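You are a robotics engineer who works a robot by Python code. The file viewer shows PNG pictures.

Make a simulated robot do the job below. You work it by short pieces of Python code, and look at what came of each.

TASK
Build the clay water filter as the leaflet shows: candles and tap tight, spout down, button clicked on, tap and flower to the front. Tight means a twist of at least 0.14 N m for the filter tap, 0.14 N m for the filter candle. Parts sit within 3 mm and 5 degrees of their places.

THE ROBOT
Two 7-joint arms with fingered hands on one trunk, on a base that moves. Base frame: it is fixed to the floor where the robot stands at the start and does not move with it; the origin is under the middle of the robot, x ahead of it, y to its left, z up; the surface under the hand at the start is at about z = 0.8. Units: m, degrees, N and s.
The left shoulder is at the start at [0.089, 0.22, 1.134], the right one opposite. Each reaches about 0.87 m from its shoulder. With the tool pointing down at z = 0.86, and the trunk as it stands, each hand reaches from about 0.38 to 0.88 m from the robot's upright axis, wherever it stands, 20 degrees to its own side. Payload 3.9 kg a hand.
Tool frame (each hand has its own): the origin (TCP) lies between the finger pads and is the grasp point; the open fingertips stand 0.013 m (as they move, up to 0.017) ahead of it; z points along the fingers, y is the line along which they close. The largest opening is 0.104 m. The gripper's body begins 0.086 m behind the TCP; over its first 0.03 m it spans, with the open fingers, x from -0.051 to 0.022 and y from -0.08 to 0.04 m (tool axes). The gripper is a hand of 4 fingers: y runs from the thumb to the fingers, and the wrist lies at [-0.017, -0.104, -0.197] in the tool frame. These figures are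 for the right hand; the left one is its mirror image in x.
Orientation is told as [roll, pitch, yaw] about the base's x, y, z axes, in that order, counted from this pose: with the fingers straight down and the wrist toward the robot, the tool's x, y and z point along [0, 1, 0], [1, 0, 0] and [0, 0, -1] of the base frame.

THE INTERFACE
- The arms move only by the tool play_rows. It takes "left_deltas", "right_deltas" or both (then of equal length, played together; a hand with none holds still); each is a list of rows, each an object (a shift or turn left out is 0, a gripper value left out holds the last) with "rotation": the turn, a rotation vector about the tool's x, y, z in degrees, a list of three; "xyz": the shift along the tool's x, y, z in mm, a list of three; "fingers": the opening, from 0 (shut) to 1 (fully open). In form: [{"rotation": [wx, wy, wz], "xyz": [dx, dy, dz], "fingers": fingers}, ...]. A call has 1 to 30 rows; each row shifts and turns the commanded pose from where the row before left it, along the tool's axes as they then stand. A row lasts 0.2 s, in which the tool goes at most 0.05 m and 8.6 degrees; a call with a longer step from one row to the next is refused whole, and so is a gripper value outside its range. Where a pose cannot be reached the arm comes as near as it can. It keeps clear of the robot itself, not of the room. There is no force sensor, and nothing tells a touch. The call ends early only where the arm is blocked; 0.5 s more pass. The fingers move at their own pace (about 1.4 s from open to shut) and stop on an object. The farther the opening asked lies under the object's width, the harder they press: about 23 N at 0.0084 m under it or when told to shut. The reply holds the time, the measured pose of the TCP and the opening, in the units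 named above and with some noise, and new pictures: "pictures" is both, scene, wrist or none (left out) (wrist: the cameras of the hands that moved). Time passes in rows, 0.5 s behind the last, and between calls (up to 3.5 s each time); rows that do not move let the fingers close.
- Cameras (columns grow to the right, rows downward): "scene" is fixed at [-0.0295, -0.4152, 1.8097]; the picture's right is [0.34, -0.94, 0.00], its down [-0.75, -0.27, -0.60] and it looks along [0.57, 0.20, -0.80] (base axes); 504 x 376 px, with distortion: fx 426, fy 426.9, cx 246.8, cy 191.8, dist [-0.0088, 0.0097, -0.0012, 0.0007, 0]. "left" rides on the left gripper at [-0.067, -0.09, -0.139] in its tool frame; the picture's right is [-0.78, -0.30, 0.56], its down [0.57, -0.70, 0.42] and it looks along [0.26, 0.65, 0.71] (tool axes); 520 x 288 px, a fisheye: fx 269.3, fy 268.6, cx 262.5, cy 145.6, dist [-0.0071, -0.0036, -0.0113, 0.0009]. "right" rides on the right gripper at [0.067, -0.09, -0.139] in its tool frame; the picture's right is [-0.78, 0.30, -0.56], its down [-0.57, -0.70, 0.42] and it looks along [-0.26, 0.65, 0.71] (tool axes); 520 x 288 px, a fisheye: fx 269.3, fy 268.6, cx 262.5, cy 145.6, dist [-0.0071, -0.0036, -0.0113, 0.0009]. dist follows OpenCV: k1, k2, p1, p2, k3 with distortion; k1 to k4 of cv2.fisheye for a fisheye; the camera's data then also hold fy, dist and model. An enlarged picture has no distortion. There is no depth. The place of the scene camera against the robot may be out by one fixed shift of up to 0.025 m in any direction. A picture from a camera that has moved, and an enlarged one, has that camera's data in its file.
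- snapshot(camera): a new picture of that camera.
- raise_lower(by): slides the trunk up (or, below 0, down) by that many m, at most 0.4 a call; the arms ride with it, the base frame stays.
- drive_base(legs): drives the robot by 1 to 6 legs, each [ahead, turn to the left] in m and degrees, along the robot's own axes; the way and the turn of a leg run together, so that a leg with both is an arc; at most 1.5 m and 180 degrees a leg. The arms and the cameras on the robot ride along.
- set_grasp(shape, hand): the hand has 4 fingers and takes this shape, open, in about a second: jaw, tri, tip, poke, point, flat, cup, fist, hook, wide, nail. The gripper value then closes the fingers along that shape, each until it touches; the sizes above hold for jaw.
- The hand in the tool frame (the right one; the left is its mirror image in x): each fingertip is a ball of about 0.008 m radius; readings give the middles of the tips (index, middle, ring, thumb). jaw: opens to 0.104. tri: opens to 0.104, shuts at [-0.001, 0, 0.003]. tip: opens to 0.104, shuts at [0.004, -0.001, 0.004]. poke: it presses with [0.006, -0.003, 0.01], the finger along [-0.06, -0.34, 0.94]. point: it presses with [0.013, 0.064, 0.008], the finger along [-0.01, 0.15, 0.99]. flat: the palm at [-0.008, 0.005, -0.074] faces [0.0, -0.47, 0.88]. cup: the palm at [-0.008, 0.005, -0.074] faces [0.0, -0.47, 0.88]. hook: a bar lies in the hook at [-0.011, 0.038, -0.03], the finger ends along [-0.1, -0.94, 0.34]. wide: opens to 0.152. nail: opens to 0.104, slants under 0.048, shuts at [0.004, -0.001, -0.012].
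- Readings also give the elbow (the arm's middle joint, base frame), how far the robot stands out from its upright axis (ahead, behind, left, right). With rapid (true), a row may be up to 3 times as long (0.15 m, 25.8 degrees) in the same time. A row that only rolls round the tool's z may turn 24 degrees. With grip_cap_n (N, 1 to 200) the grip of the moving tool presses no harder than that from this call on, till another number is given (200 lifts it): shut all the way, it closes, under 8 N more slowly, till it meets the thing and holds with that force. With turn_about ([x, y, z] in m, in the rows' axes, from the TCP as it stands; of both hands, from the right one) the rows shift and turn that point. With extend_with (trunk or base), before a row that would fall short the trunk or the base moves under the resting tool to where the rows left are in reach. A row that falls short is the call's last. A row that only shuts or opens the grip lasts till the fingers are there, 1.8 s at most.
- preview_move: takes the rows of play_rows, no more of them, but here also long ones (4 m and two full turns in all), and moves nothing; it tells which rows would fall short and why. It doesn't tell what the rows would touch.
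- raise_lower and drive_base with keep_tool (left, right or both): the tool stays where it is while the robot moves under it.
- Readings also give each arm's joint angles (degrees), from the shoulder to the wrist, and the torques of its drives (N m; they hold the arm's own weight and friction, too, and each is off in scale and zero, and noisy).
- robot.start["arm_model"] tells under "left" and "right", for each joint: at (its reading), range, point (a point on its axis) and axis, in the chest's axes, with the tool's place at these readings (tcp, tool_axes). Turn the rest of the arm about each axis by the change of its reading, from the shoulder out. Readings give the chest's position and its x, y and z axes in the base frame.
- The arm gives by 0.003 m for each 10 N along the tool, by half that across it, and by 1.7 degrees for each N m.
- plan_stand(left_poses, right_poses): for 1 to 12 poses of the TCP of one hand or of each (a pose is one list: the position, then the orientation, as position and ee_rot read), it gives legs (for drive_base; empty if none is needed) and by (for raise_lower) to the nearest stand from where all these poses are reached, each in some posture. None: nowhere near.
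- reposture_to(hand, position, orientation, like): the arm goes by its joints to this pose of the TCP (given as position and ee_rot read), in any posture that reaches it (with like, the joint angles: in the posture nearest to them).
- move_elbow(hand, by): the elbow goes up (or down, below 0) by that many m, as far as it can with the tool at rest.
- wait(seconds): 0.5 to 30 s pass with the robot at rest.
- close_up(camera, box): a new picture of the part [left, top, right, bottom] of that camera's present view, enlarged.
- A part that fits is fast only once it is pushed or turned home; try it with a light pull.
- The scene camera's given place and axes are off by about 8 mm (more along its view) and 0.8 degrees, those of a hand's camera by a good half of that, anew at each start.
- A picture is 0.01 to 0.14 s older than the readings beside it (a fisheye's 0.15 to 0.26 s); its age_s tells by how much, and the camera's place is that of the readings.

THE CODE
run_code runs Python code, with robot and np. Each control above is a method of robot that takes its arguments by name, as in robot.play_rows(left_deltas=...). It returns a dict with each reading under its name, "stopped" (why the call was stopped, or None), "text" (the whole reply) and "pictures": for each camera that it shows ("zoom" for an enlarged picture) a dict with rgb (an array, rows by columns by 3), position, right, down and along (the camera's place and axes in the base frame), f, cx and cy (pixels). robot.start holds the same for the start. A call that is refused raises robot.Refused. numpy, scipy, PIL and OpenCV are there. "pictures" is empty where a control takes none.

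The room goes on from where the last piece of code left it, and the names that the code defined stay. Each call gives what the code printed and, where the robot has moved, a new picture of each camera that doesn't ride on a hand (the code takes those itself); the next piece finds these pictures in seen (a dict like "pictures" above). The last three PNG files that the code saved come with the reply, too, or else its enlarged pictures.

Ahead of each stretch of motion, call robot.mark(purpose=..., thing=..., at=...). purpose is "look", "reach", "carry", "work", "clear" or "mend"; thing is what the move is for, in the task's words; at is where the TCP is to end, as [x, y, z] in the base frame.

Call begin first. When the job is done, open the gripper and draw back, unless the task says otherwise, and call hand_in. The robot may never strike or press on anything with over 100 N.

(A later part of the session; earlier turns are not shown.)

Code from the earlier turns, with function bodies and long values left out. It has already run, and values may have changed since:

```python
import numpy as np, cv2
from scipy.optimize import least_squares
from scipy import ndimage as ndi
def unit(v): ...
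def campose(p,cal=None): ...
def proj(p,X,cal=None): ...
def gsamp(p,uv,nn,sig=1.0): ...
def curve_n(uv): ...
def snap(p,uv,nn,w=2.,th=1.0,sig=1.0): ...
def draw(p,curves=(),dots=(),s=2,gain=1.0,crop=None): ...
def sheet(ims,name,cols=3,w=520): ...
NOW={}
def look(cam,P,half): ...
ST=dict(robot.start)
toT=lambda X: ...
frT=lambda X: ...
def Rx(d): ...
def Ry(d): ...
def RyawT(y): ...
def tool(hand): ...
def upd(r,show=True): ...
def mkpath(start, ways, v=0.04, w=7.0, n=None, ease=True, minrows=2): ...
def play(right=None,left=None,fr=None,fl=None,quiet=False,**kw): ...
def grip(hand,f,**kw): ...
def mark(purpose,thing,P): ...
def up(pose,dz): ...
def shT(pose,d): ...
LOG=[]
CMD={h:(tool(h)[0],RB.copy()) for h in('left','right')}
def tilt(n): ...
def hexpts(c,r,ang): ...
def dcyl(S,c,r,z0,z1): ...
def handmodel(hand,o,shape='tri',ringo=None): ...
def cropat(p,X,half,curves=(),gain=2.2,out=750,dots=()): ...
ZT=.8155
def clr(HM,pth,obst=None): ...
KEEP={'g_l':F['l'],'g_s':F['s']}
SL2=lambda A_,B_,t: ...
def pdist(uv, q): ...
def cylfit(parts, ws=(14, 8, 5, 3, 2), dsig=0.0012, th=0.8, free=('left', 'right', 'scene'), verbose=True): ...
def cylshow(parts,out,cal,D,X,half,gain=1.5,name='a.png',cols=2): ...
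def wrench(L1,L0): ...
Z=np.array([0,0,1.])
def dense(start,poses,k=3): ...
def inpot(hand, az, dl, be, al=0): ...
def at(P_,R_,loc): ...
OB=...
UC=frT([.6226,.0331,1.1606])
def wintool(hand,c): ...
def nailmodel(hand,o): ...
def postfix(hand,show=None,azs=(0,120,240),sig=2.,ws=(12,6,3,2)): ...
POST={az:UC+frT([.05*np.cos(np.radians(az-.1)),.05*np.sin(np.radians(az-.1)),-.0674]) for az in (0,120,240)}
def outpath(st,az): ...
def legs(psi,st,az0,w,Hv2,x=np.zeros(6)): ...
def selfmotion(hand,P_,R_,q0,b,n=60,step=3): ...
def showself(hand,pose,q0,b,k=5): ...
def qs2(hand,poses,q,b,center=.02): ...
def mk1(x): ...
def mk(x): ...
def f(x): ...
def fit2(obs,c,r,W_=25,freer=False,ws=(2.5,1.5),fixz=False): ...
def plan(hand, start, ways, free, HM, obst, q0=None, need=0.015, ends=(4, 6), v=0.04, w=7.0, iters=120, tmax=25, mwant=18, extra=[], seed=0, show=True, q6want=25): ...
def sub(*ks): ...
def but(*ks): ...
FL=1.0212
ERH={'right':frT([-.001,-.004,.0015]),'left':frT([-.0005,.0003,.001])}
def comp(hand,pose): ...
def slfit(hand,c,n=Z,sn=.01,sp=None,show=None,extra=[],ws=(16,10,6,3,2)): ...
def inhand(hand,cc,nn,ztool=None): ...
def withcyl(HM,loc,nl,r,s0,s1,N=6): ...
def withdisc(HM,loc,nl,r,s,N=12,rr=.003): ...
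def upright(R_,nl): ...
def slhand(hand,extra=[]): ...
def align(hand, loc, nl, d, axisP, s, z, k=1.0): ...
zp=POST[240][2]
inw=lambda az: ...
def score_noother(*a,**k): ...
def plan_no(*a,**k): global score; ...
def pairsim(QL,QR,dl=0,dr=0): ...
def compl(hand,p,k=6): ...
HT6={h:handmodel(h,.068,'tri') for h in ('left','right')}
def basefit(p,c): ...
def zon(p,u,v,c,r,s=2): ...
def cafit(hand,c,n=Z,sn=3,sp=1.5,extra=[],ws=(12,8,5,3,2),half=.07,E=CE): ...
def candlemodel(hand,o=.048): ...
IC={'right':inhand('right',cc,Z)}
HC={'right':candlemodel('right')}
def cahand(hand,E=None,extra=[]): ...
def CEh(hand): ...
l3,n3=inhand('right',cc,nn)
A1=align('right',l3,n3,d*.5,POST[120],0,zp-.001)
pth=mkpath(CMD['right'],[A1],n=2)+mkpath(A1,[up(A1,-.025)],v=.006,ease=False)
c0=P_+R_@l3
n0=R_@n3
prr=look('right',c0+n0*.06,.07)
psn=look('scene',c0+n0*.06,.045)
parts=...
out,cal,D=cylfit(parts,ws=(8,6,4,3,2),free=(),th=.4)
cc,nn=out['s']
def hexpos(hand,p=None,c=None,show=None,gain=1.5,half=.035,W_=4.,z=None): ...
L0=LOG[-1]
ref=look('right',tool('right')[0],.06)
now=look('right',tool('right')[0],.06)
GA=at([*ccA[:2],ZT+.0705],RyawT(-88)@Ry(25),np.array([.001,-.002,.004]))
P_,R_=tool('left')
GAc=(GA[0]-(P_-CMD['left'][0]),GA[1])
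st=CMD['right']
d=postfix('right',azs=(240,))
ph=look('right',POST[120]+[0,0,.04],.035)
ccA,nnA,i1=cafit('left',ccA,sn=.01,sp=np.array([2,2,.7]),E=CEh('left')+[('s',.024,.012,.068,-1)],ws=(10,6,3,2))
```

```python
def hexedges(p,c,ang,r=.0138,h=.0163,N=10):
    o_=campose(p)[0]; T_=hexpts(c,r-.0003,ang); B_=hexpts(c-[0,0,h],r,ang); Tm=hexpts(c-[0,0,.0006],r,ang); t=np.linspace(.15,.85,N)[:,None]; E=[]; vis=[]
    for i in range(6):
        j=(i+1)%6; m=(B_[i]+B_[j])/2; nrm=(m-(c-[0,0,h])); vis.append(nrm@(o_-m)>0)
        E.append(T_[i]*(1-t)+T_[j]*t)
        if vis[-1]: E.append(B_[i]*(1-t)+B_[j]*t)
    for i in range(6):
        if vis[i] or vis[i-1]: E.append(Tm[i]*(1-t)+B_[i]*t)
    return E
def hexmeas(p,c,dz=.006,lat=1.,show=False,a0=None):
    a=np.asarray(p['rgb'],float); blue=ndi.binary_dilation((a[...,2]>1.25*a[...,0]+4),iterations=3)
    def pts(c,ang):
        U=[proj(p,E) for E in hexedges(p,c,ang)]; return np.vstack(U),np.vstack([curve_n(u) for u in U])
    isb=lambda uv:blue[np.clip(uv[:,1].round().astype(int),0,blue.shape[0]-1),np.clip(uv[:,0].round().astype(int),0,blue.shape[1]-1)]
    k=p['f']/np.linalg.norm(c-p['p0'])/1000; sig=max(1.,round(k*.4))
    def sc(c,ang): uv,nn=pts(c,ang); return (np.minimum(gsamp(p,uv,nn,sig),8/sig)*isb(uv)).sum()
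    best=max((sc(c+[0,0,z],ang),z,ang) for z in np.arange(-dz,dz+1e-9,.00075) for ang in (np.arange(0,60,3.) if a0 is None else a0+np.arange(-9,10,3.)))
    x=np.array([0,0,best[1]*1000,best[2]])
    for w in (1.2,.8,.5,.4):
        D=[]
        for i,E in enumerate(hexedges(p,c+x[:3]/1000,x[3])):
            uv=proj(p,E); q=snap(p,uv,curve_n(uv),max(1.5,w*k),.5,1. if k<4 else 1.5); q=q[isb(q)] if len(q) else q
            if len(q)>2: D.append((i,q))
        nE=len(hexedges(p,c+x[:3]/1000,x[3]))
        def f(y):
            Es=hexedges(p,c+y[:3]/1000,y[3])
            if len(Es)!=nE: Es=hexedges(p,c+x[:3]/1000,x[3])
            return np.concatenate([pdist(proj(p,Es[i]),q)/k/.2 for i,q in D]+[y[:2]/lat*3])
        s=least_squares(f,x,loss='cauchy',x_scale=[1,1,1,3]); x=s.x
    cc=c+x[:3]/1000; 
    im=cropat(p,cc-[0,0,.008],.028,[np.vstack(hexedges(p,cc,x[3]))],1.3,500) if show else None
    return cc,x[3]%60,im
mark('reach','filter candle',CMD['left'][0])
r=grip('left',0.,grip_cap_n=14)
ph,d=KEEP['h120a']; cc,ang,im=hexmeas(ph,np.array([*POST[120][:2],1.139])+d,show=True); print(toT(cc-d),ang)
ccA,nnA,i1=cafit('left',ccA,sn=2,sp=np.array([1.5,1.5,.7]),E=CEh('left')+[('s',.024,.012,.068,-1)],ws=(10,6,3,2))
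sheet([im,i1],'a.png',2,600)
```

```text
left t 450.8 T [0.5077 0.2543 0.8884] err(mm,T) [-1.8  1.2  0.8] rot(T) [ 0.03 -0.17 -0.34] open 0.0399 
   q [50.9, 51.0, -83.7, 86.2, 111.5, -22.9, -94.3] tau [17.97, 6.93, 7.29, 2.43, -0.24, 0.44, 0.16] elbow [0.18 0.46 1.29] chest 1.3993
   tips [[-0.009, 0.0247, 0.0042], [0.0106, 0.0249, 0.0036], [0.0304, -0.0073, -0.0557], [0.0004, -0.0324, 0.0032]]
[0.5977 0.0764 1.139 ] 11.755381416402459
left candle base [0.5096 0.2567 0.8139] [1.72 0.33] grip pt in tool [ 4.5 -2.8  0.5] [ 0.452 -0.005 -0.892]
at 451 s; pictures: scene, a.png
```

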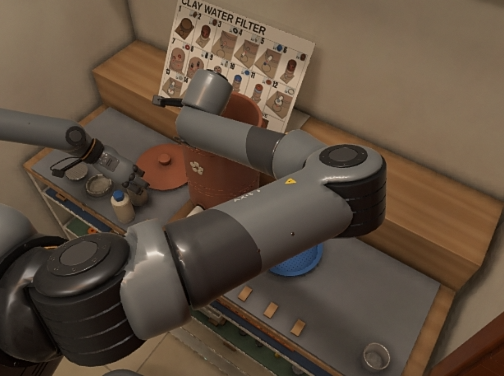

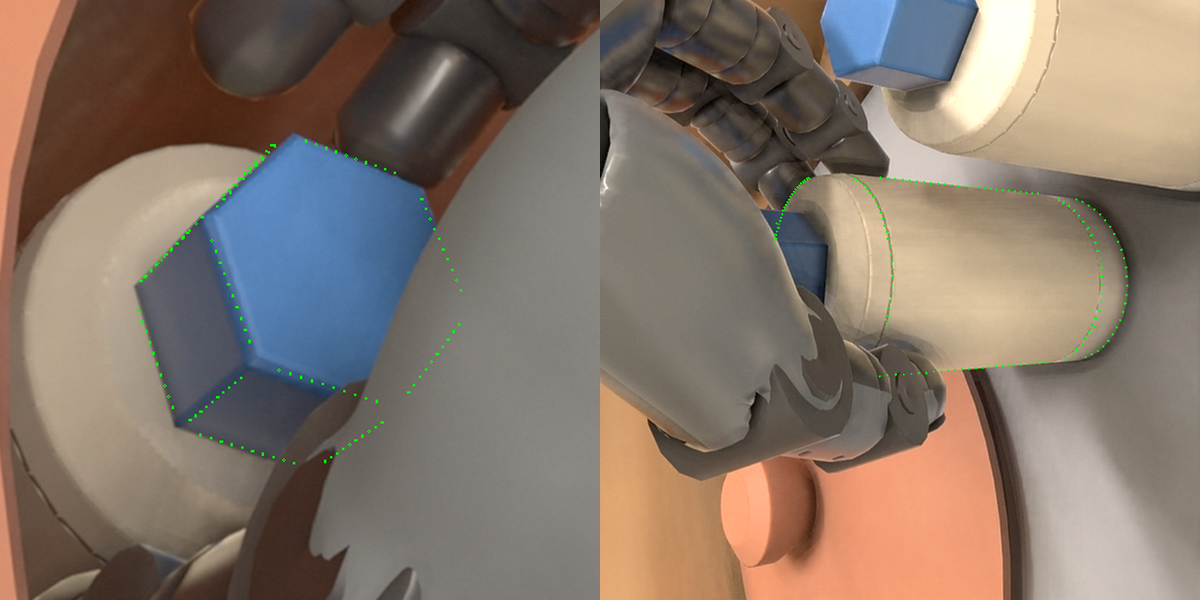

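```python
CAN={120:1.139}
def postsd(S): return min([dcyl(S,POST[a],.007,1.,POST[a][2]) for a in POST]+[dcyl(S,POST[a],.015,1.,FL+.063) for a in POST]+[min(dcyl(S,POST[a],.024,1.,z-.0175),dcyl(S,POST[a],.0138,1.,z)) for a,z in CAN.items()])
OB['posts']=postsd; del OB['cA']
IC['left']=inhand('left',np.array([*ccA[:2],ZT])+frT([.001,0,0]),Z); HC['left']=candlemodel('left')
st=CMD['left']; s0=up(st,.012)
RL=upright(inpot('left',180,-8,-26),IC['left'][1]); HL=at(POST[0]+frT([-.002,0,.012]),RL,IC['left'][0])
pl_,sl=plan_no('left',s0,[shT(st,[.008,0,.10]),(frT([.56,.24,1.13]),SL2(st[1],RL,.4)),(frT([.62,.16,1.26]),SL2(st[1],RL,.8)),shT(HL,[-.016,.02,.078]),shT(HL,[-.005,0,.04]),HL],[(3,3),(15,8),(10,6),(5,4),(2,2),None],HC['left'],OB,extra=[up(HL,-.04),up(HL,-.07)],iters=100,tmax=30,ends=(4,7),need=.018)
st=CMD['right']; WR=(frT([.60,-.21,1.19]),RyawT(12)@Rx(0))
pr_,sr=plan_no('right',st,[(st[0]+inw(120)*.001+[0,0,.03],st[1]),(st[0]+inw(120)*.01+[0,0,.07],st[1]),(frT([.60,-.05,1.20]),SL2(st[1],WR[1],.5)),WR],[None,(2,2),(8,5),None],handmodel('right',.056,'tri'),but('posts'),iters=40,tmax=12,ends=(5,2),need=.018)
print(pairsim(sl['Q'][:len(pl_)+1],sr['Q'],2,0))
print(clr(handmodel('left',.056,'tri'),[shT(HL,[.002,0,-.07])],sub('pots','posts')))
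```

```text
left cost 14.7 {'e': 0.0, 'm': 43.161, 'q6': 29.813, 'dq': 7.928, 'tot': 266.621, 'env': 0.129, 'torso': 0.137, 'oth': 1.0} rows 17 [ 77  20 -72  63 105 -46 -75]
   clear [17, 17, 21, 47, 80, 71, 61, 55, 59, 45, 30, 21, 20, 29, 18, 13, 12]
right cost 10.1 {'e': 0.0, 'm': 13.266, 'q6': 41.597, 'dq': 7.902, 'tot': 152.291, 'env': 0.081, 'torso': 0.2, 'oth': 1.0} rows 11 [ 72 108 -89 131  58 -42  61]
   clear [0, 2, 24, 44, 32, 26, 28, 54, 88, 116, 129]
[23, 24, 26, 27, 27, 27, 28, 30, 31, 32, 33, 32, 30, 28, 25, 22, 19, 18, 18, 18]
{'pots': (7.1, 0), 'posts': (19.7, 0)}
at 451 s; pictures: none, as the robot has not moved
```

```python
WR=(frT([.635,-.20,1.19]),RyawT(12)); st=CMD['right']
pr_=mkpath(st,[(st[0]+inw(120)*.002+[0,0,.03],st[1]),(st[0]+inw(120)*.012+[0,0,.07],st[1]),(frT([.615,-.05,1.20]),SL2(st[1],WR[1],.5)),WR],v=.035)
mark('carry','filter candle',up(HL,-.07)[0])
r=play(left=[up(CMD['left'],.004),s0]+compl('left',pl_),right=pr_,settle=3); print(ST['left_fingertips'])
def castereo(hand,az,ES,others=(120,240,0)):
    P_,R_=tool(hand); loc,nl=IC[hand]; c0=P_+R_@loc; n0=R_@nl; NOW.pop('scene',None)
    d=postfix(hand,azs=[a for a in others if a!=az and a not in CAN])
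    ph=look(hand,c0+n0*.05,.075); psn=look('scene',c0+n0*.04,.055)
    sg=1 if hand=='left' else -1
    parts={'s':dict(c=c0,n=n0,sp=2,sn=3,E=[(ph,CEh(hand)[:4]+[('s',.024,.012,.05,-sg)])]+([(psn,ES)] if ES else []))}
    out,cal,D=cylfit(parts,ws=(16,10,6,4,3,2),free=(),th=.4,verbose=False); cylshow(parts,out,cal,D,c0+n0*.045,.07)
    cc,nn=out['s']; print('base - post',np.round(toT(cc-POST[az]-d*.6)*1000,1),tilt(nn),'grip pt',wintool(hand,cc+nn*.0705)); return cc,nn,d
cc,nn,d=castereo('left',0,[('s',.024,.008,.05,-1),('s',.024,.008,.04,1),('a',.024,.0105,-70,70),('a',.0238,.0005,-70,70)])
```

```text
right t 455.6 T [ 0.6341 -0.2024  1.1928] err(mm,T) [-0.9 -2.4  2.8] rot(T) [-0.13 -0.08 -0.08] open 0.0555 
   q [73.8, 101.8, -88.2, 124.1, 60.9, -43.1, 58.5] tau [10.08, 5.5, 8.06, -1.64, -0.98, 0.3, 0.15] elbow [ 0.26 -0.44  1.48] chest 1.3963
left t 455.6 T [0.6673 0.0322 1.1781] err(mm,T) [-0.5  1.4  1. ] rot(T) [ 0.19 -0.11 -0.14] open 0.0369 
   q [87.0, 25.8, -77.1, 68.3, 113.7, -46.8, -71.6] tau [23.05, 6.98, 9.27, -0.21, -0.22, 0.72, 0.04] elbow [0.31 0.32 1.41] chest 1.3963
[[-0.0087, 0.0239, 0.004], [0.011, 0.0239, 0.0046], [0.0303, -0.0041, -0.0636], [0.0004, -0.0324, 0.0032]]
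pot seen shifted by (T mm) [0.4 1.  0.1] [(162, 0.11), (36, 0.35)]
base - post [-2.8  0.6 12. ] [ 0.88 -0.19] grip pt [ 2.2 -2.2  3.6]
at 456 s; pictures: scene, a.png
```

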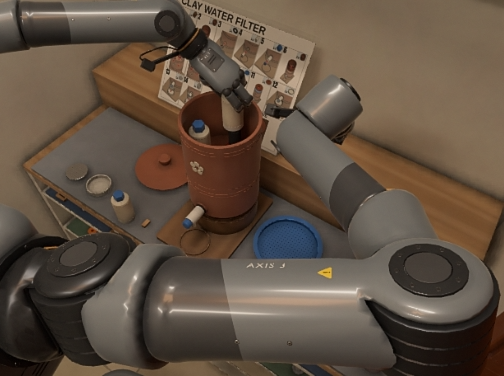

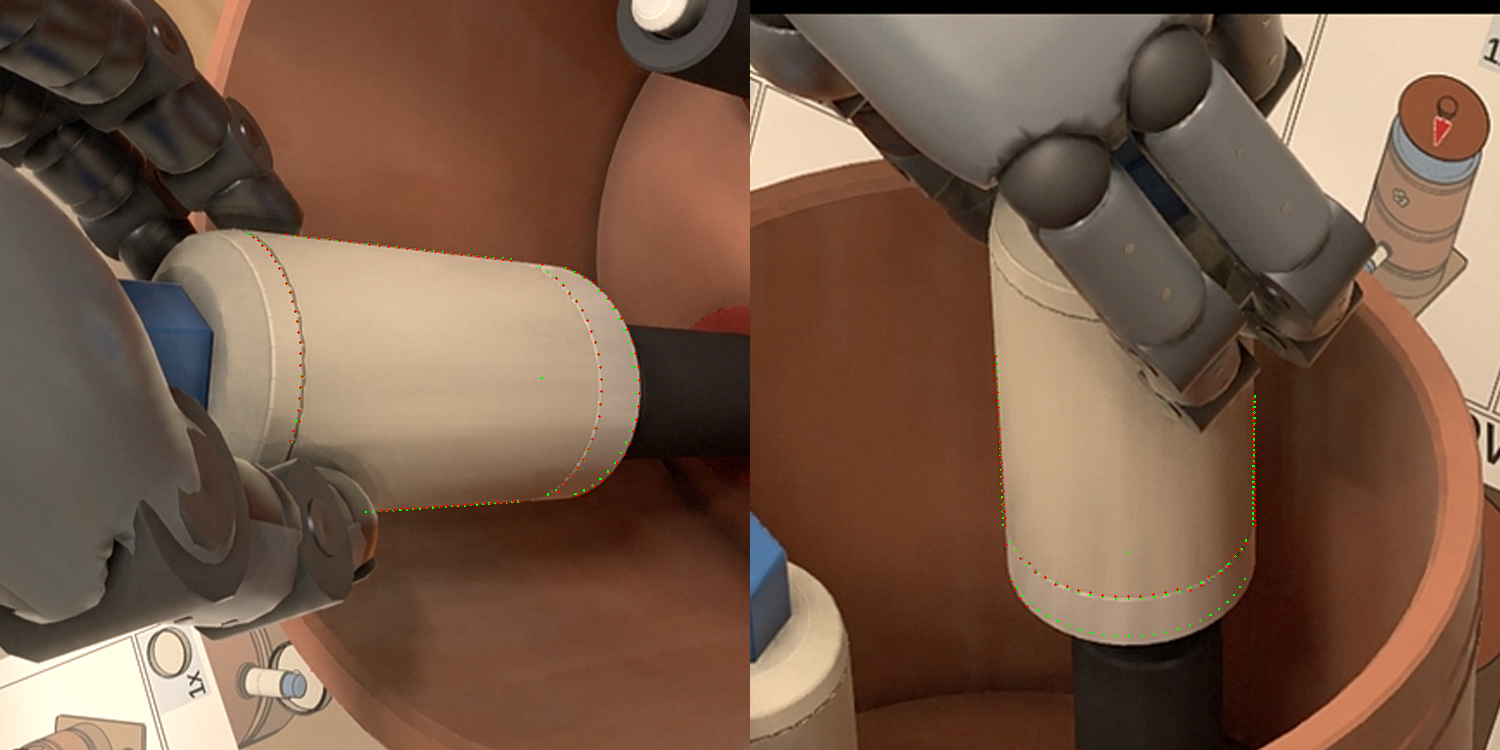

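```python
l2,n2=inhand('left',cc,nn); IC['left']=(l2,n2)
def cadown(hand,az,d):
    loc,nl=IC[hand]; A1=align(hand,loc,nl,d*.6,POST[az],0,zp+.002)
    pth=mkpath(CMD[hand],[A1],n=2)+[up(A1,-z) for z in (.005,.010,.015,.021,.029,.039,.048,.055,.059,.0615,.063)]
    print(clr(handmodel(hand,.055,'tri'),[(P_+ERH[hand],R_) for P_,R_ in pth],sub('pots','posts')))
    L0=[L for L in LOG if L[0]==hand][-1]; r=play(**{hand:pth},settle=2); print(ST[hand+'_fingertips'],wrench(LOG[-1],L0))
cadown('left',0,d)
NOW.pop('scene',None); d=postfix('left',azs=())
P_,R_=tool('left'); print('base (if unmoved) - post',np.round(toT(P_+R_@l2-POST[0]-d)*1000,1))
sheet([draw(look('left',P_,.06),s=1.5,gain=1.3),draw(look('scene',UC-[0,0,.03],.08),s=1.5,gain=1.3)],'a.png',2,760)
```

```text
{'pots': (8.0, 10), 'posts': (16.8, 12)}
left t 458.7 T [0.6688 0.0306 1.106 ] err(mm,T) [-0.8  0.1  1.9] rot(T) [ 0.32  0.07 -0.05] open 0.0371 
   q [80.3, 21.1, -78.3, 63.0, 111.1, -42.6, -77.0] tau [19.8, 4.91, 7.29, 0.75, -0.13, -0.08, -0.01] elbow [0.31 0.31 1.37] chest 1.3998
[[-0.0087, 0.0239, 0.004], [0.0112, 0.0257, 0.0038], [0.0303, -0.0041, -0.0636], [0.0004, -0.0324, 0.0032]] (array([-1.8, -1.9, -5.1]), array([ 0.48, -0.17,  0.1 ]))
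pot seen shifted by (T mm) [-0.  -0.9 -0.5] [(146, 0.18)]
base (if unmoved) - post [ -0.2   0.3 -59.4]
at 459 s; pictures: scene, a.png
```

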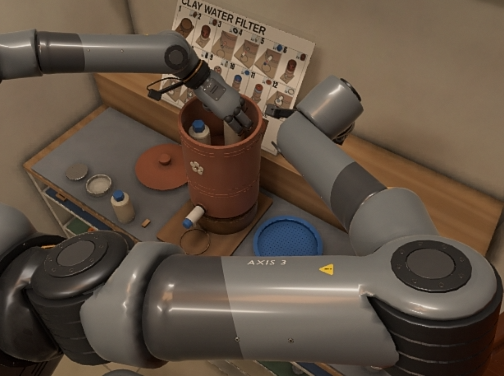

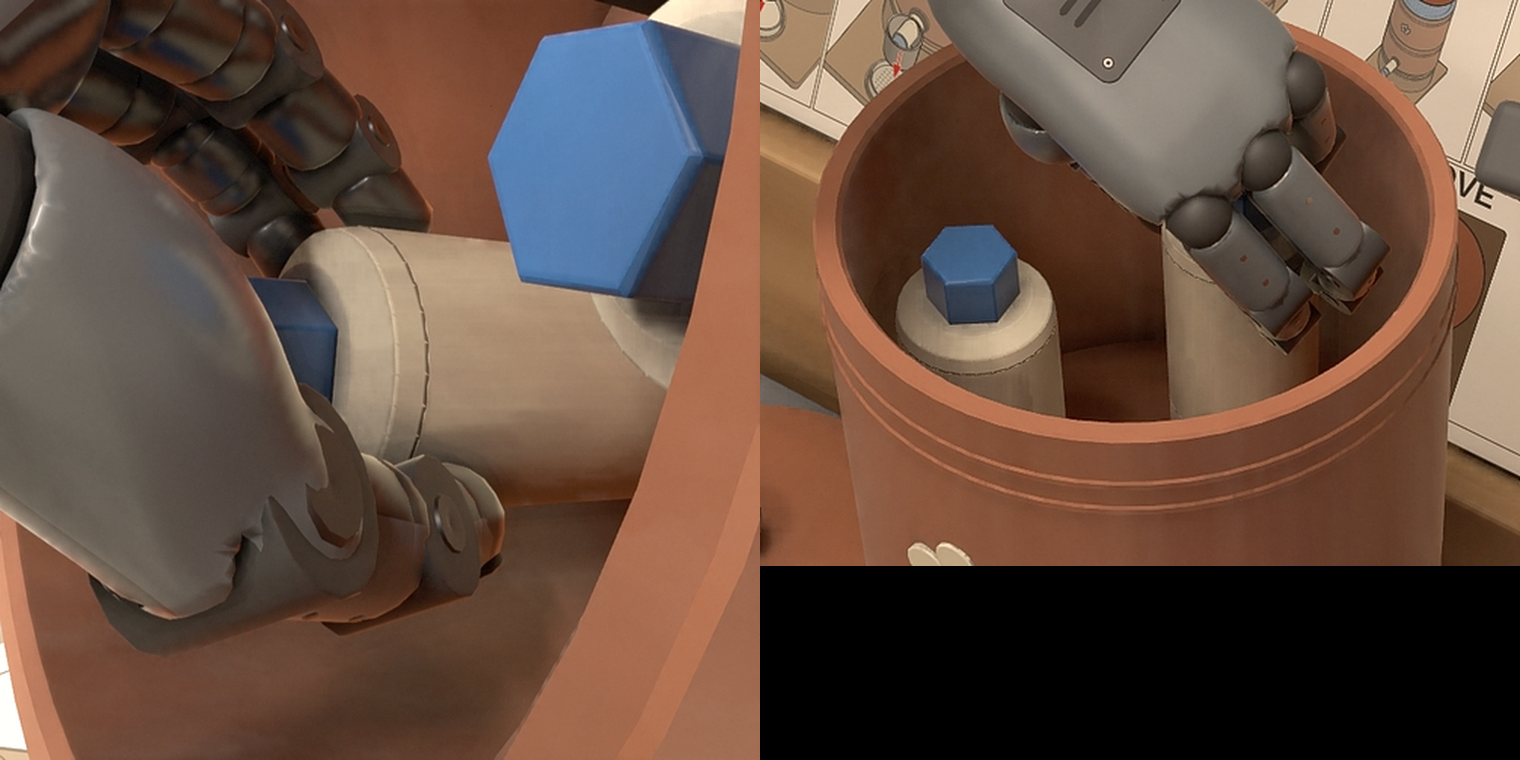

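```python
mark('clear','filter candle',CMD['left'][0]+[0,0,.09])
r=grip('left',.056/.104); CAN[0]=1.139
cB=np.array([*frT([.4465,.2438,0])[:2],.92])
pB=look('left',cB,.03)
GB=at([*cB[:2],ZT+.0715],RyawT(-62)@Ry(-13),np.array([.001,-.002,.004])); st=CMD['left']
pl_,sl=plan('left',st,[(st[0]+inw(0)*.003+[0,0,.03],st[1]),(st[0]+inw(0)*.012+[0,0,.075],st[1]),(frT([.58,.19,1.17]),SL2(st[1],GB[1],.4)),up(GB,.12),up(GB,.05),GB],[None,(2,2),(12,6),(8,4),None,None],handmodel('left',.058,'tri'),but('cB'),iters=70,tmax=20,ends=(4,4),need=.016)
print(clr(handmodel('left',.058,'tri'),dense(st,pl_),OB))
NOW.pop('scene',None); p=look('scene',cB-[0,0,.05],.05); bB=basefit(p,cB); print(toT(bB)); cc_,ang,im=hexmeas(p,np.array([*bB[:2],.9195]),show=True,lat=3); print(toT(cc_)); im.save('a.png')
```

```text
left t 460.1 T [0.6704 0.0311 1.105 ] err(mm,T) [0.9 0.6 1. ] rot(T) [ 0.31  0.05 -0.1 ] open 0.0555 
   q [80.2, 20.8, -78.2, 62.7, 111.1, -42.6, -77.2] tau [22.15, 5.49, 8.13, 0.93, -0.31, 0.63, 0.02] elbow [0.31 0.31 1.37] chest 1.3997
   tips [[-0.01, 0.0352, 0.0041], [0.0111, 0.0357, 0.0033], [0.03, -0.0068, -0.0548], [0.0007, -0.037, 0.0031]]
left cost 16.1 {'e': 0.0, 'm': 38.996, 'q6': 36.511, 'dq': 9.418, 'tot': 296.396, 'env': 0.117, 'torso': 0.14, 'oth': 0.166} rows 19 [ 50  49 -80  83 114 -40 -53]
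   clear [1, 10, 16, 17, 16, 27, 25, 38, 51, 67, 87, 106, 118, 121, 119, 117, 104, 76, 61]
{'pots': (8.0, 0), 'cB': (2.0, 55), 'posts': (0.8, 2)}
[0.4458 0.2431 0.8155]
[0.4449 0.2412 0.924 ]
at 460 s; pictures: scene, a.png
```

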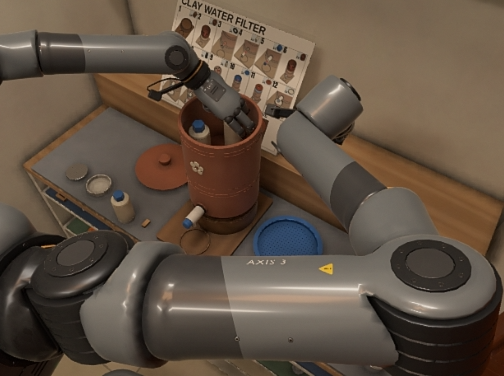

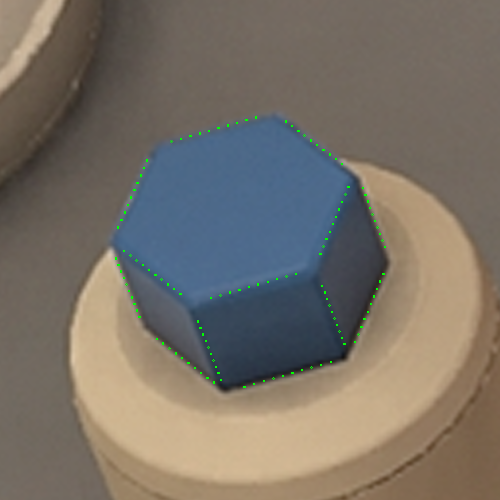

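```python
cB=np.array([*frT([.4466,.2442,0])[:2],.92]); GB=at([*cB[:2],ZT+.0715],RyawT(-62)@Ry(-13),np.array([.001,-.002,.004]))
pl_,sl=plan('left',st,[up(st,.035),(st[0]+inw(0)*.010+[0,0,.08],st[1]),(frT([.58,.19,1.17]),SL2(st[1],GB[1],.4)),up(GB,.12),up(GB,.05),GB],[None,(2,2),(12,6),(8,4),None,None],handmodel('left',.058,'tri'),but('cB'),iters=50,tmax=15,ends=(4,4),need=.016)
mark('reach','filter candle',GB[0])
r=play(left=compl('left',pl_),fl={6:.068/.104},settle=3)
ccB,nnB,i1=cafit('left',np.array([*cB[:2],ZT]),sn=.01,sp=np.array([2,2,.7]),E=CEh('left')[:4],ws=(14,10,6,3,2)); print(wintool('left',ccB+[0,0,.0715]))
NOW.pop('scene',None); ims=[i1]
for az in (120,0):
    p=look('scene',POST[az]+[0,0,.04],.03); cc_,ang,im=hexmeas(p,np.array([*POST[az][:2],1.139]),show=True,lat=.1); print(az,toT(cc_),round(ang,1)); ims.append(im)
sheet(ims,'a.png',3,600)
```

```text
left cost 16.5 {'e': 0.0, 'm': 36.801, 'q6': 41.899, 'dq': 7.704, 'tot': 299.273, 'env': 0.114, 'torso': 0.139, 'oth': 0.169} rows 19 [ 48  49 -77  83 110 -42 -52]
   clear [1, 8, 16, 16, 16, 29, 32, 48, 63, 82, 104, 125, 138, 141, 132, 121, 104, 76, 61]
left t 464.6 T [0.4478 0.2412 0.8912] err(mm,T) [-0.2 -0.9  1. ] rot(T) [-0.16  0.04 -0.2 ] open 0.0659 
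   q [55.6, 49.4, -87.3, 81.8, 121.6, -37.5, -57.1] tau [18.54, 7.36, 7.67, 1.94, -0.06, 0.16, 0.01] elbow [0.2  0.45 1.3 ] chest 1.3985
left candle base [0.4476 0.2433 0.8174] [-0. -0.] grip pt in tool [ 0.2 -1.9 -2.4] [-0.227  0.002 -0.974]
[ 1.3 -1.9  2. ]
120 [0.5977 0.0763 1.1389] 9.3
0 [0.6725 0.0332 1.1384] 41.0
at 465 s; pictures: scene, a.png
```

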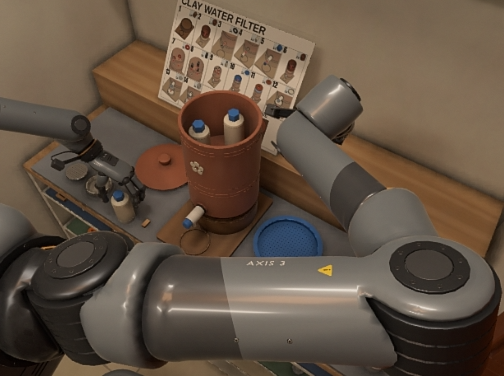

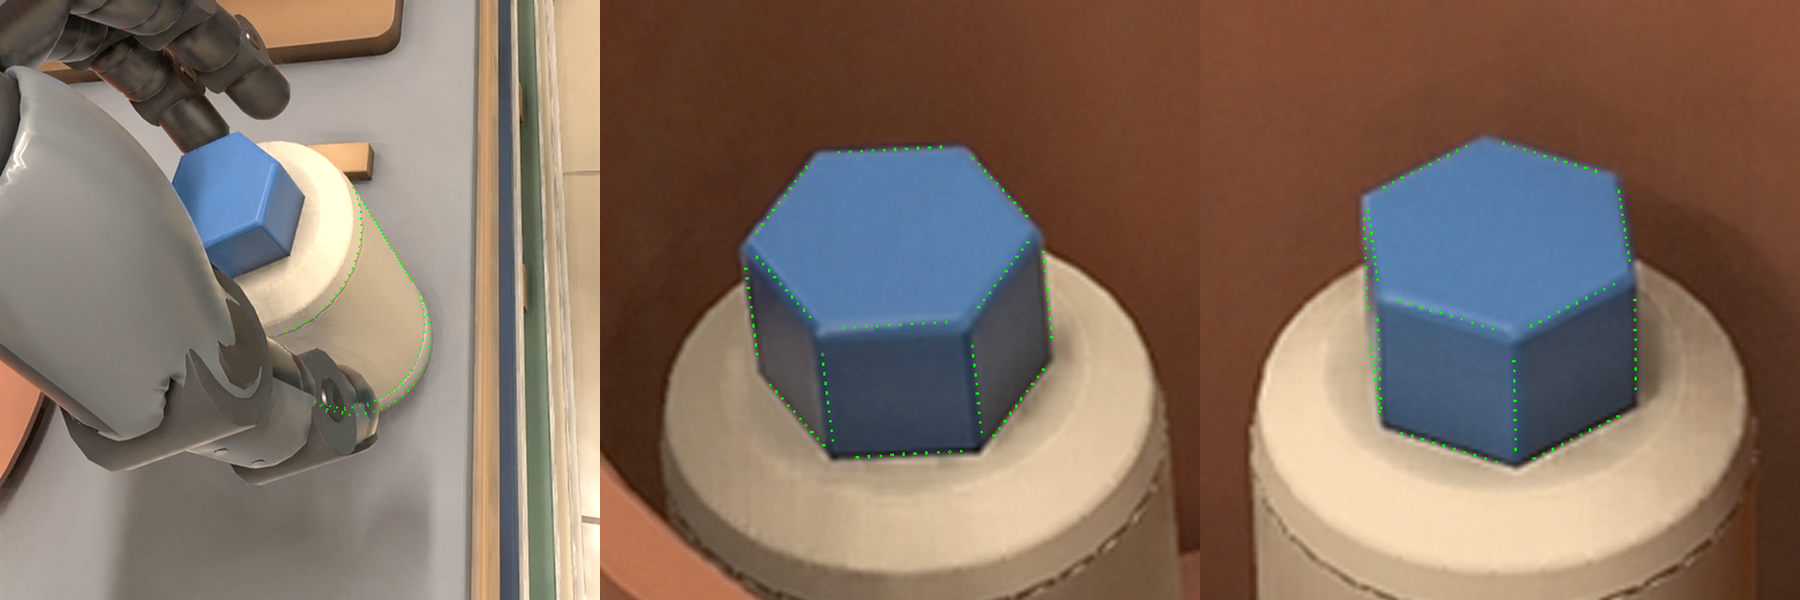

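```python
r=grip('left',0.)
ccB,nnB,i1=cafit('left',np.array([*ccB[:2],ZT]),sn=.01,sp=np.array([1.5,1.5,.3]),E=CEh('left')[:4],ws=(8,6,3,2)); del OB['cB']
IC['left']=inhand('left',ccB,Z); HC['left']=candlemodel('left')
st=CMD['left']; s0=up(st,.012)
RL=upright(inpot('left',240,0,14),IC['left'][1]); HL=at(POST[240]+inw(240)*.002+[0,0,.012],RL,IC['left'][0])
pl_,sl=plan('left',s0,[shT(st,[.01,0,.10]),(frT([.51,.20,1.13]),SL2(st[1],RL,.3)),(frT([.56,.12,1.262]),SL2(st[1],RL,.7)),shT(HL,[.0,.03,.08]),shT(HL,[.002,.004,.04]),HL],[(3,3),(15,8),(10,6),(5,4),(2,2),None],HC['left'],OB,extra=[up(HL,-.04),up(HL,-.07)],iters=110,tmax=30,ends=(4,7),need=.018)
print(clr(handmodel('left',.056,'tri'),[(HL[0]-inw(240)*.002-[0,0,.07],HL[1])],sub('pots','posts')))
```

```text
left t 466.5 T [0.4475 0.2413 0.8913] err(mm,T) [-0.5 -0.8  1.1] rot(T) [-0.16  0.05 -0.22] open 0.0385 
   q [55.5, 49.5, -87.3, 81.8, 121.6, -37.5, -57.2] tau [18.07, 7.01, 7.91, 1.45, 0.12, 0.17, -0.02] elbow [0.2  0.45 1.31] chest 1.3985
   tips [[-0.0089, 0.0253, 0.0041], [0.0108, 0.0262, 0.0043], [0.0302, -0.0063, -0.0588], [0.0001, -0.0297, 0.0034]]
left candle base [0.4465 0.2442 0.822 ] [ 0. -0.] grip pt in tool [-1.1 -3.1 -6.7] [-0.227  0.002 -0.974]
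left cost 15.2 {'e': 0.0, 'm': 41.232, 'q6': 28.922, 'dq': 9.823, 'tot': 339.995, 'env': 0.128, 'torso': 0.147, 'oth': 0.119} rows 17 [ 88  28 -97  87  75 -29  48]
   clear [31, 61, 100, 102, 86, 67, 48, 40, 45, 26, 31, 31, 37, 40, 17, 13, 12]
{'pots': (3.4, 0), 'posts': (5.9, 0)}
at 467 s; pictures: scene, 1320_zoom.png
```

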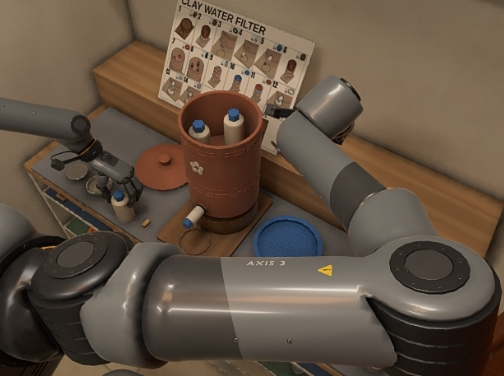

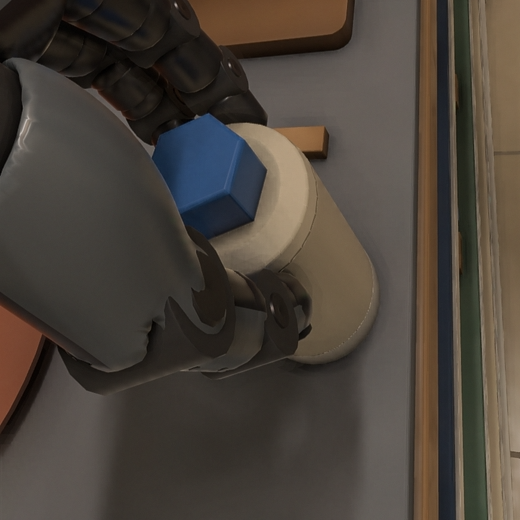

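```python
P_,R_=tool('left'); g_=P_+R_@np.array([.001,-.002,.004]); ccB=np.array([g_[0],g_[1],ZT]); print(toT(ccB))
IC['left']=inhand('left',ccB,Z); HC['left']=candlemodel('left')
RL=upright(inpot('left',240,0,14),IC['left'][1]); HL=at(POST[240]+inw(240)*.002+[0,0,.012],RL,IC['left'][0])
pl_,sl=plan('left',s0,[shT(st,[.01,0,.10]),(frT([.51,.20,1.13]),SL2(st[1],RL,.3)),(frT([.56,.12,1.266]),SL2(st[1],RL,.7)),shT(HL,[.0,.03,.08]),shT(HL,[.002,.004,.04]),HL],[(3,3),(15,8),(10,6),(5,4),(2,2),None],HC['left'],OB,extra=[up(HL,-.04),up(HL,-.07)],iters=90,tmax=25,ends=(4,7),need=.02)
print(clr(handmodel('left',.056,'tri'),[(HL[0]-inw(240)*.002-[0,0,.07],HL[1])],sub('pots','posts')))
mark('carry','filter candle',up(HL,-.07)[0])
r=play(left=[up(CMD['left'],.004),s0]+compl('left',pl_),settle=3); print(ST['left_fingertips'])
cc,nn,d=castereo('left',240,[('s',.024,.04,.07,-1),('s',.024,.04,.06,1)])
```

```text
[0.4466 0.2431 0.8155]
left cost 15.2 {'e': 0.0, 'm': 39.806, 'q6': 28.634, 'dq': 8.9, 'tot': 342.809, 'env': 0.126, 'torso': 0.148, 'oth': 0.12} rows 17 [ 89  28 -98  87  76 -29  48]
   clear [25, 55, 93, 103, 87, 67, 48, 39, 44, 24, 26, 25, 32, 41, 17, 13, 12]
{'pots': (4.3, 0), 'posts': (10.8, 0)}
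left t 471.1 T [ 0.6015 -0.0076  1.1805] err(mm,T) [0.8 2.2 0.5] rot(T) [-0.12  0.12 -0.23] open 0.038 
   q [108.1, 30.1, -108.0, 91.3, 96.7, -22.2, 44.6] tau [20.42, 8.65, 8.31, -3.68, -0.83, 0.85, -0.04] elbow [0.3  0.31 1.51] chest 1.3984
[[-0.0089, 0.0253, 0.0041], [0.0108, 0.0262, 0.0043], [0.0297, -0.0045, -0.0637], [0.0001, -0.0297, 0.0034]]
pot seen shifted by (T mm) [ 1.7  2.2 -0.3] [(147, 0.1)]
base - post [ 1.7  3.  10.5] [ 1.71 -0.52] grip pt [2.8 0.1 6. ]
at 471 s; pictures: scene, a.png
```

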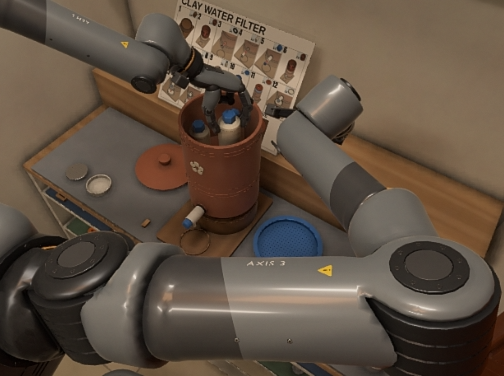

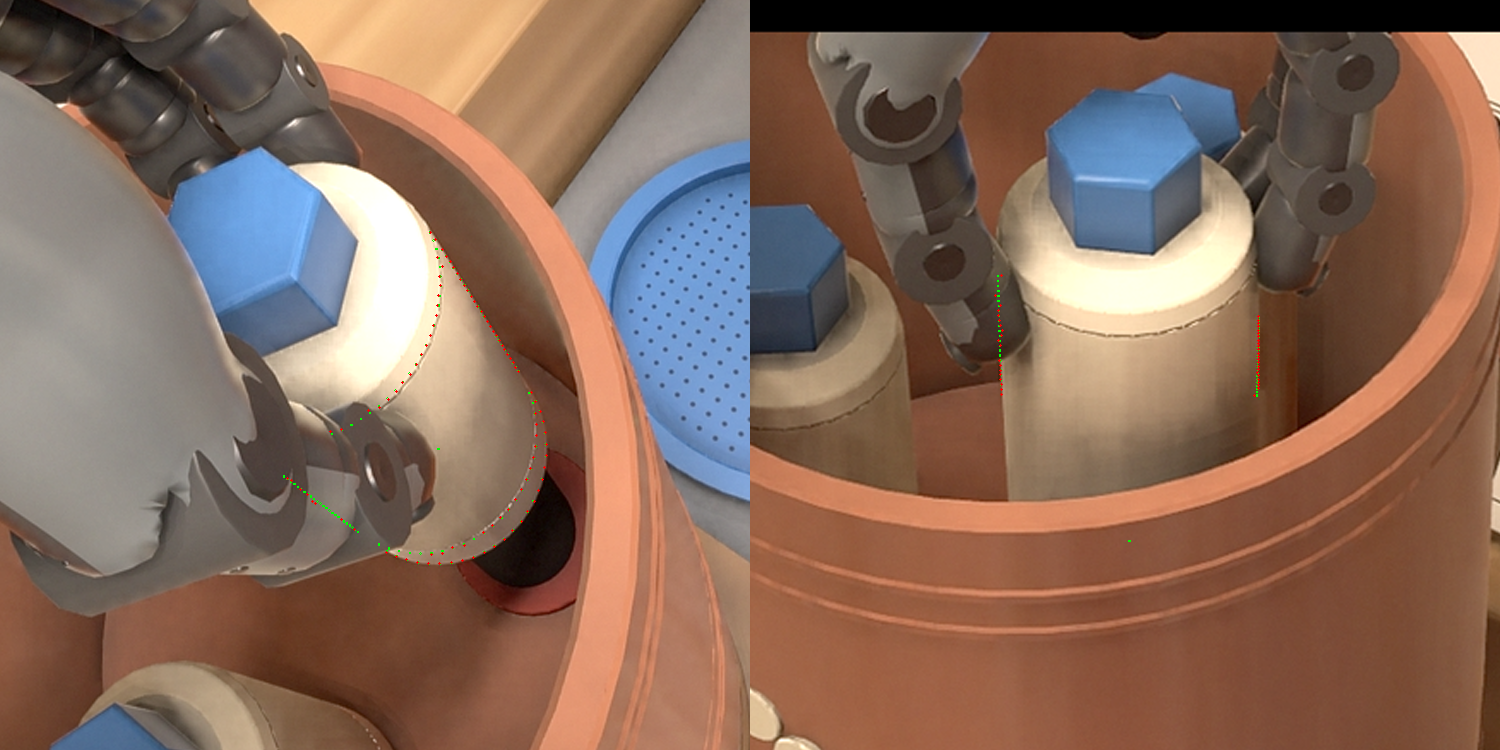

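```python
P_,R_=tool('left'); c0=cc-d*.5; n0=nn
ph=look('left',c0+n0*.05,.075); ph['p0']=ph['p0']-d; psn=look('scene',c0+n0*.06,.05)
parts={'s':dict(c=c0,n=n0,sp=2,sn=3,E=[(ph,CEh('left')[:4]),(psn,[('s',.024,.028,.055,-1),('s',.024,.028,.065,1),('a',.024,.0785,-55,70)])])}
out,cal,D=cylfit(parts,ws=(10,6,4,3,2),free=(),th=.4,verbose=False); cylshow(parts,out,cal,D,c0+n0*.05,.065)
cc,nn=out['s']; print('base - post',np.round(toT(cc-POST[240])*1000,1),tilt(nn),'grip pt',wintool('left',cc+d+nn*.0715))
```

```text
base - post [ 0.5  2.1 12.9] [1.23 0.  ] grip pt [ 2.1 -1.2  2.8]
at 471 s; pictures: a.png
```

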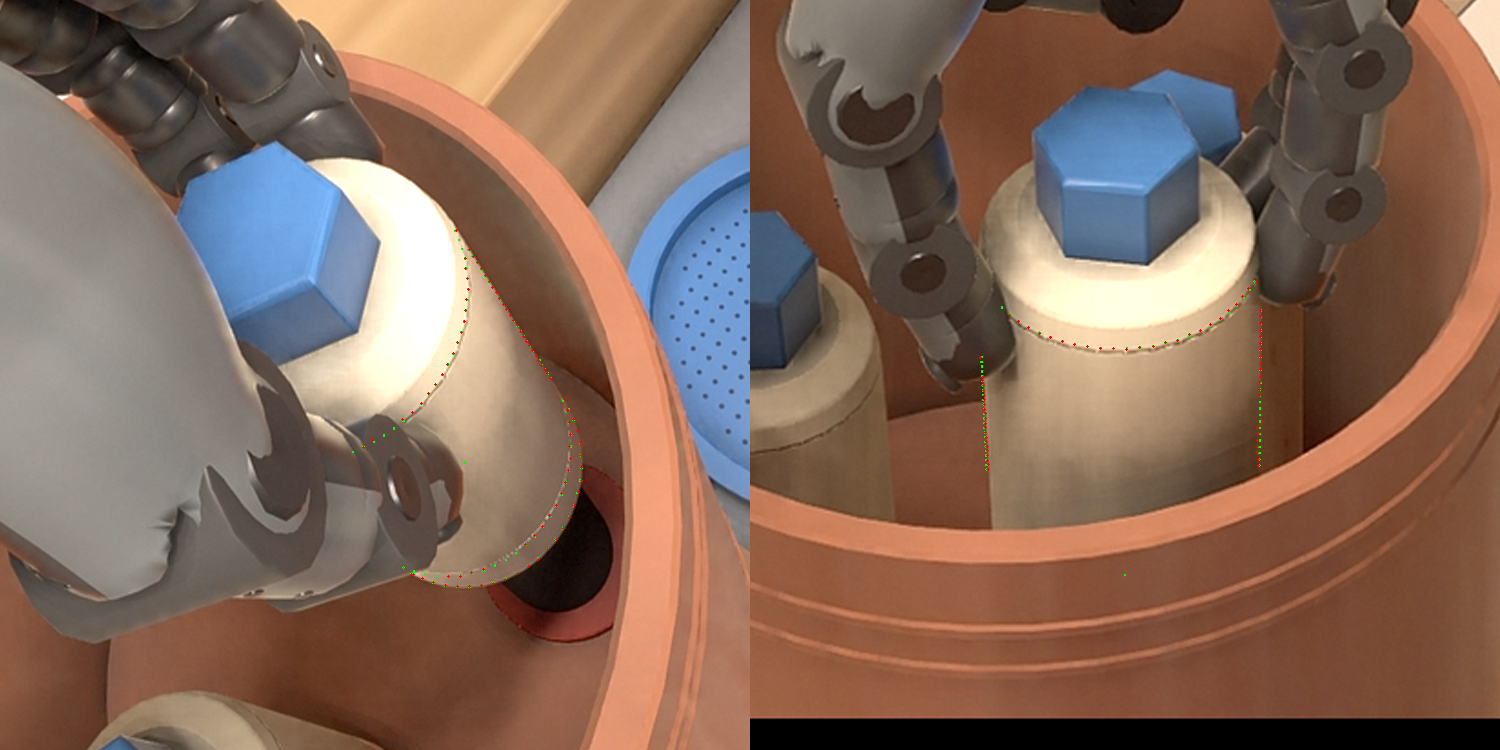

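```python
IC['left']=inhand('left',cc+d,nn)
cadown('left',240,d/.6)
NOW.pop('scene',None); p=look('scene',POST[240]+[0,0,.045],.04); cc_,ang,im=hexmeas(p,np.array([*POST[240][:2],1.139]),show=True,lat=.1); print(toT(cc_),round(ang,1))
sheet([im,draw(look('scene',UC-[0,0,.01],.09),s=1.5,gain=1.3)],'a.png',2,700)
```

```text
{'pots': (4.3, 3), 'posts': (9.6, 12)}
left t 474.2 T [ 0.5972 -0.0112  1.109 ] err(mm,T) [-1.5  0.7  2.9] rot(T) [ 0.09  0.03 -0.16] open 0.0384 
   q [102.9, 25.4, -115.4, 89.1, 76.2, -13.9, 62.0] tau [18.45, 6.48, 5.71, -1.76, -0.27, 0.36, 0.04] elbow [0.31 0.3  1.48] chest 1.3971
[[-0.0096, 0.0257, 0.0039], [0.0113, 0.0271, 0.0051], [0.0302, -0.0034, -0.0645], [-0.0006, -0.0297, 0.003]] (array([-0.7,  0. , -4.3]), array([ 0.07,  0.86, -0.28]))
[ 0.5975 -0.0101  1.1387] 58.6
at 474 s; pictures: scene, a.png
```

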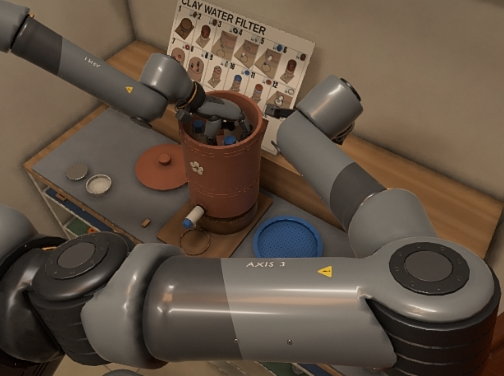

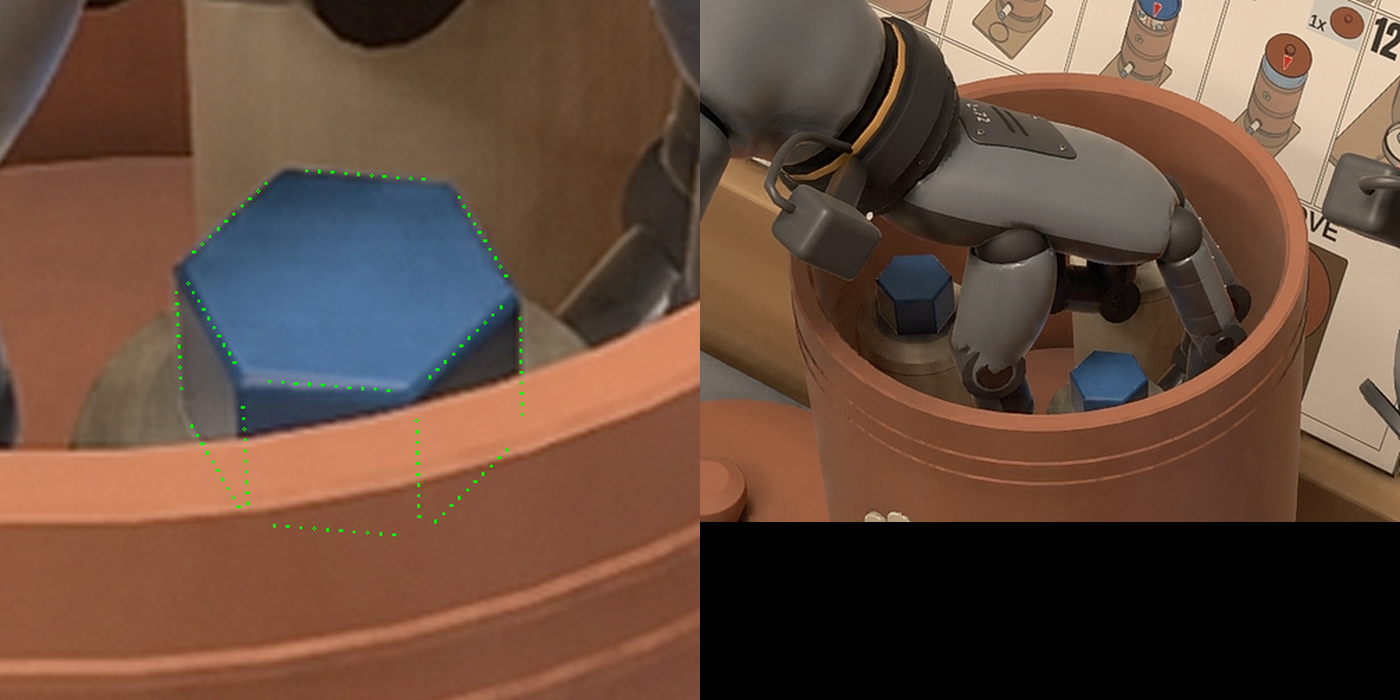

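```python
CAN[240]=1.139
mark('clear','filter candle',frT([.55,.25,1.21]))
r=grip('left',.055/.104); st=CMD['left']
PK=(frT([.56,.25,1.215]),RyawT(-62)@Ry(-4))
pl_,sl=plan('left',st,[(st[0]+inw(240)*.001+[0,0,.035],st[1]),(st[0]+inw(240)*.008+[0,0,.078],st[1]),(frT([.585,.10,1.21]),SL2(st[1],PK[1],.7)),PK],[None,(2,2),(8,5),None],handmodel('left',.056,'tri'),OB,iters=40,tmax=12,ends=(4,2),need=.016,q6want=14)
r=play(left=pl_,settle=1)
r=robot.set_grasp(shape='point',hand='right'); upd(r); print(ST['right_fingertips'],ST['right_opening'])
NOW.pop('scene',None); P_,R_=tool('right')
sheet([draw(look(c_,P_+R_@np.array([0,.02,-.03]),.09),s=1.5,gain=1.8) for c_ in ('scene','left','right')],'a.png',3,660)
```

```text
left t 475.6 T [ 0.5975 -0.0124  1.1062] err(mm,T) [-1.2 -0.6  0. ] rot(T) [ 0.15  0.13 -0.17] open 0.0551 
   q [102.7, 25.3, -115.4, 89.0, 75.7, -13.9, 62.3] tau [20.28, 7.66, 7.41, -3.04, -0.56, 0.53, -0.04] elbow [0.31 0.3  1.48] chest 1.397
   tips [[-0.0103, 0.0356, 0.0045], [0.011, 0.0371, 0.0042], [0.0299, -0.0073, -0.0549], [0.0003, -0.0373, 0.0029]]
left cost 10.3 {'e': 0.0, 'm': 32.588, 'q6': 21.082, 'dq': 12.465, 'tot': 310.483, 'env': 0.143, 'torso': 0.132, 'oth': 0.123} rows 11 [ 87  63 -81  92 125 -55 -38]
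   clear [1, 5, 24, 36, 31, 39, 34, 41, 65, 89, 101]
left t 478.3 T [0.5597 0.2508 1.2145] err(mm,T) [-0.3  0.8 -0.5] rot(T) [-0.06 -0.01  0.11] open 0.0551 
   q [90.5, 63.0, -86.0, 91.6, 128.9, -53.5, -39.9] tau [20.16, 5.03, 9.14, -1.54, -0.36, 0.35, 0.12] elbow [0.21 0.46 1.48] chest 1.3981
[[0.0129, 0.0671, -0.002], [-0.0114, -0.0082, -0.0491], [-0.03, -0.0094, -0.0562], [0.021, 0.0323, -0.0279]] 0.0
at 480 s; pictures: scene, a.png
```

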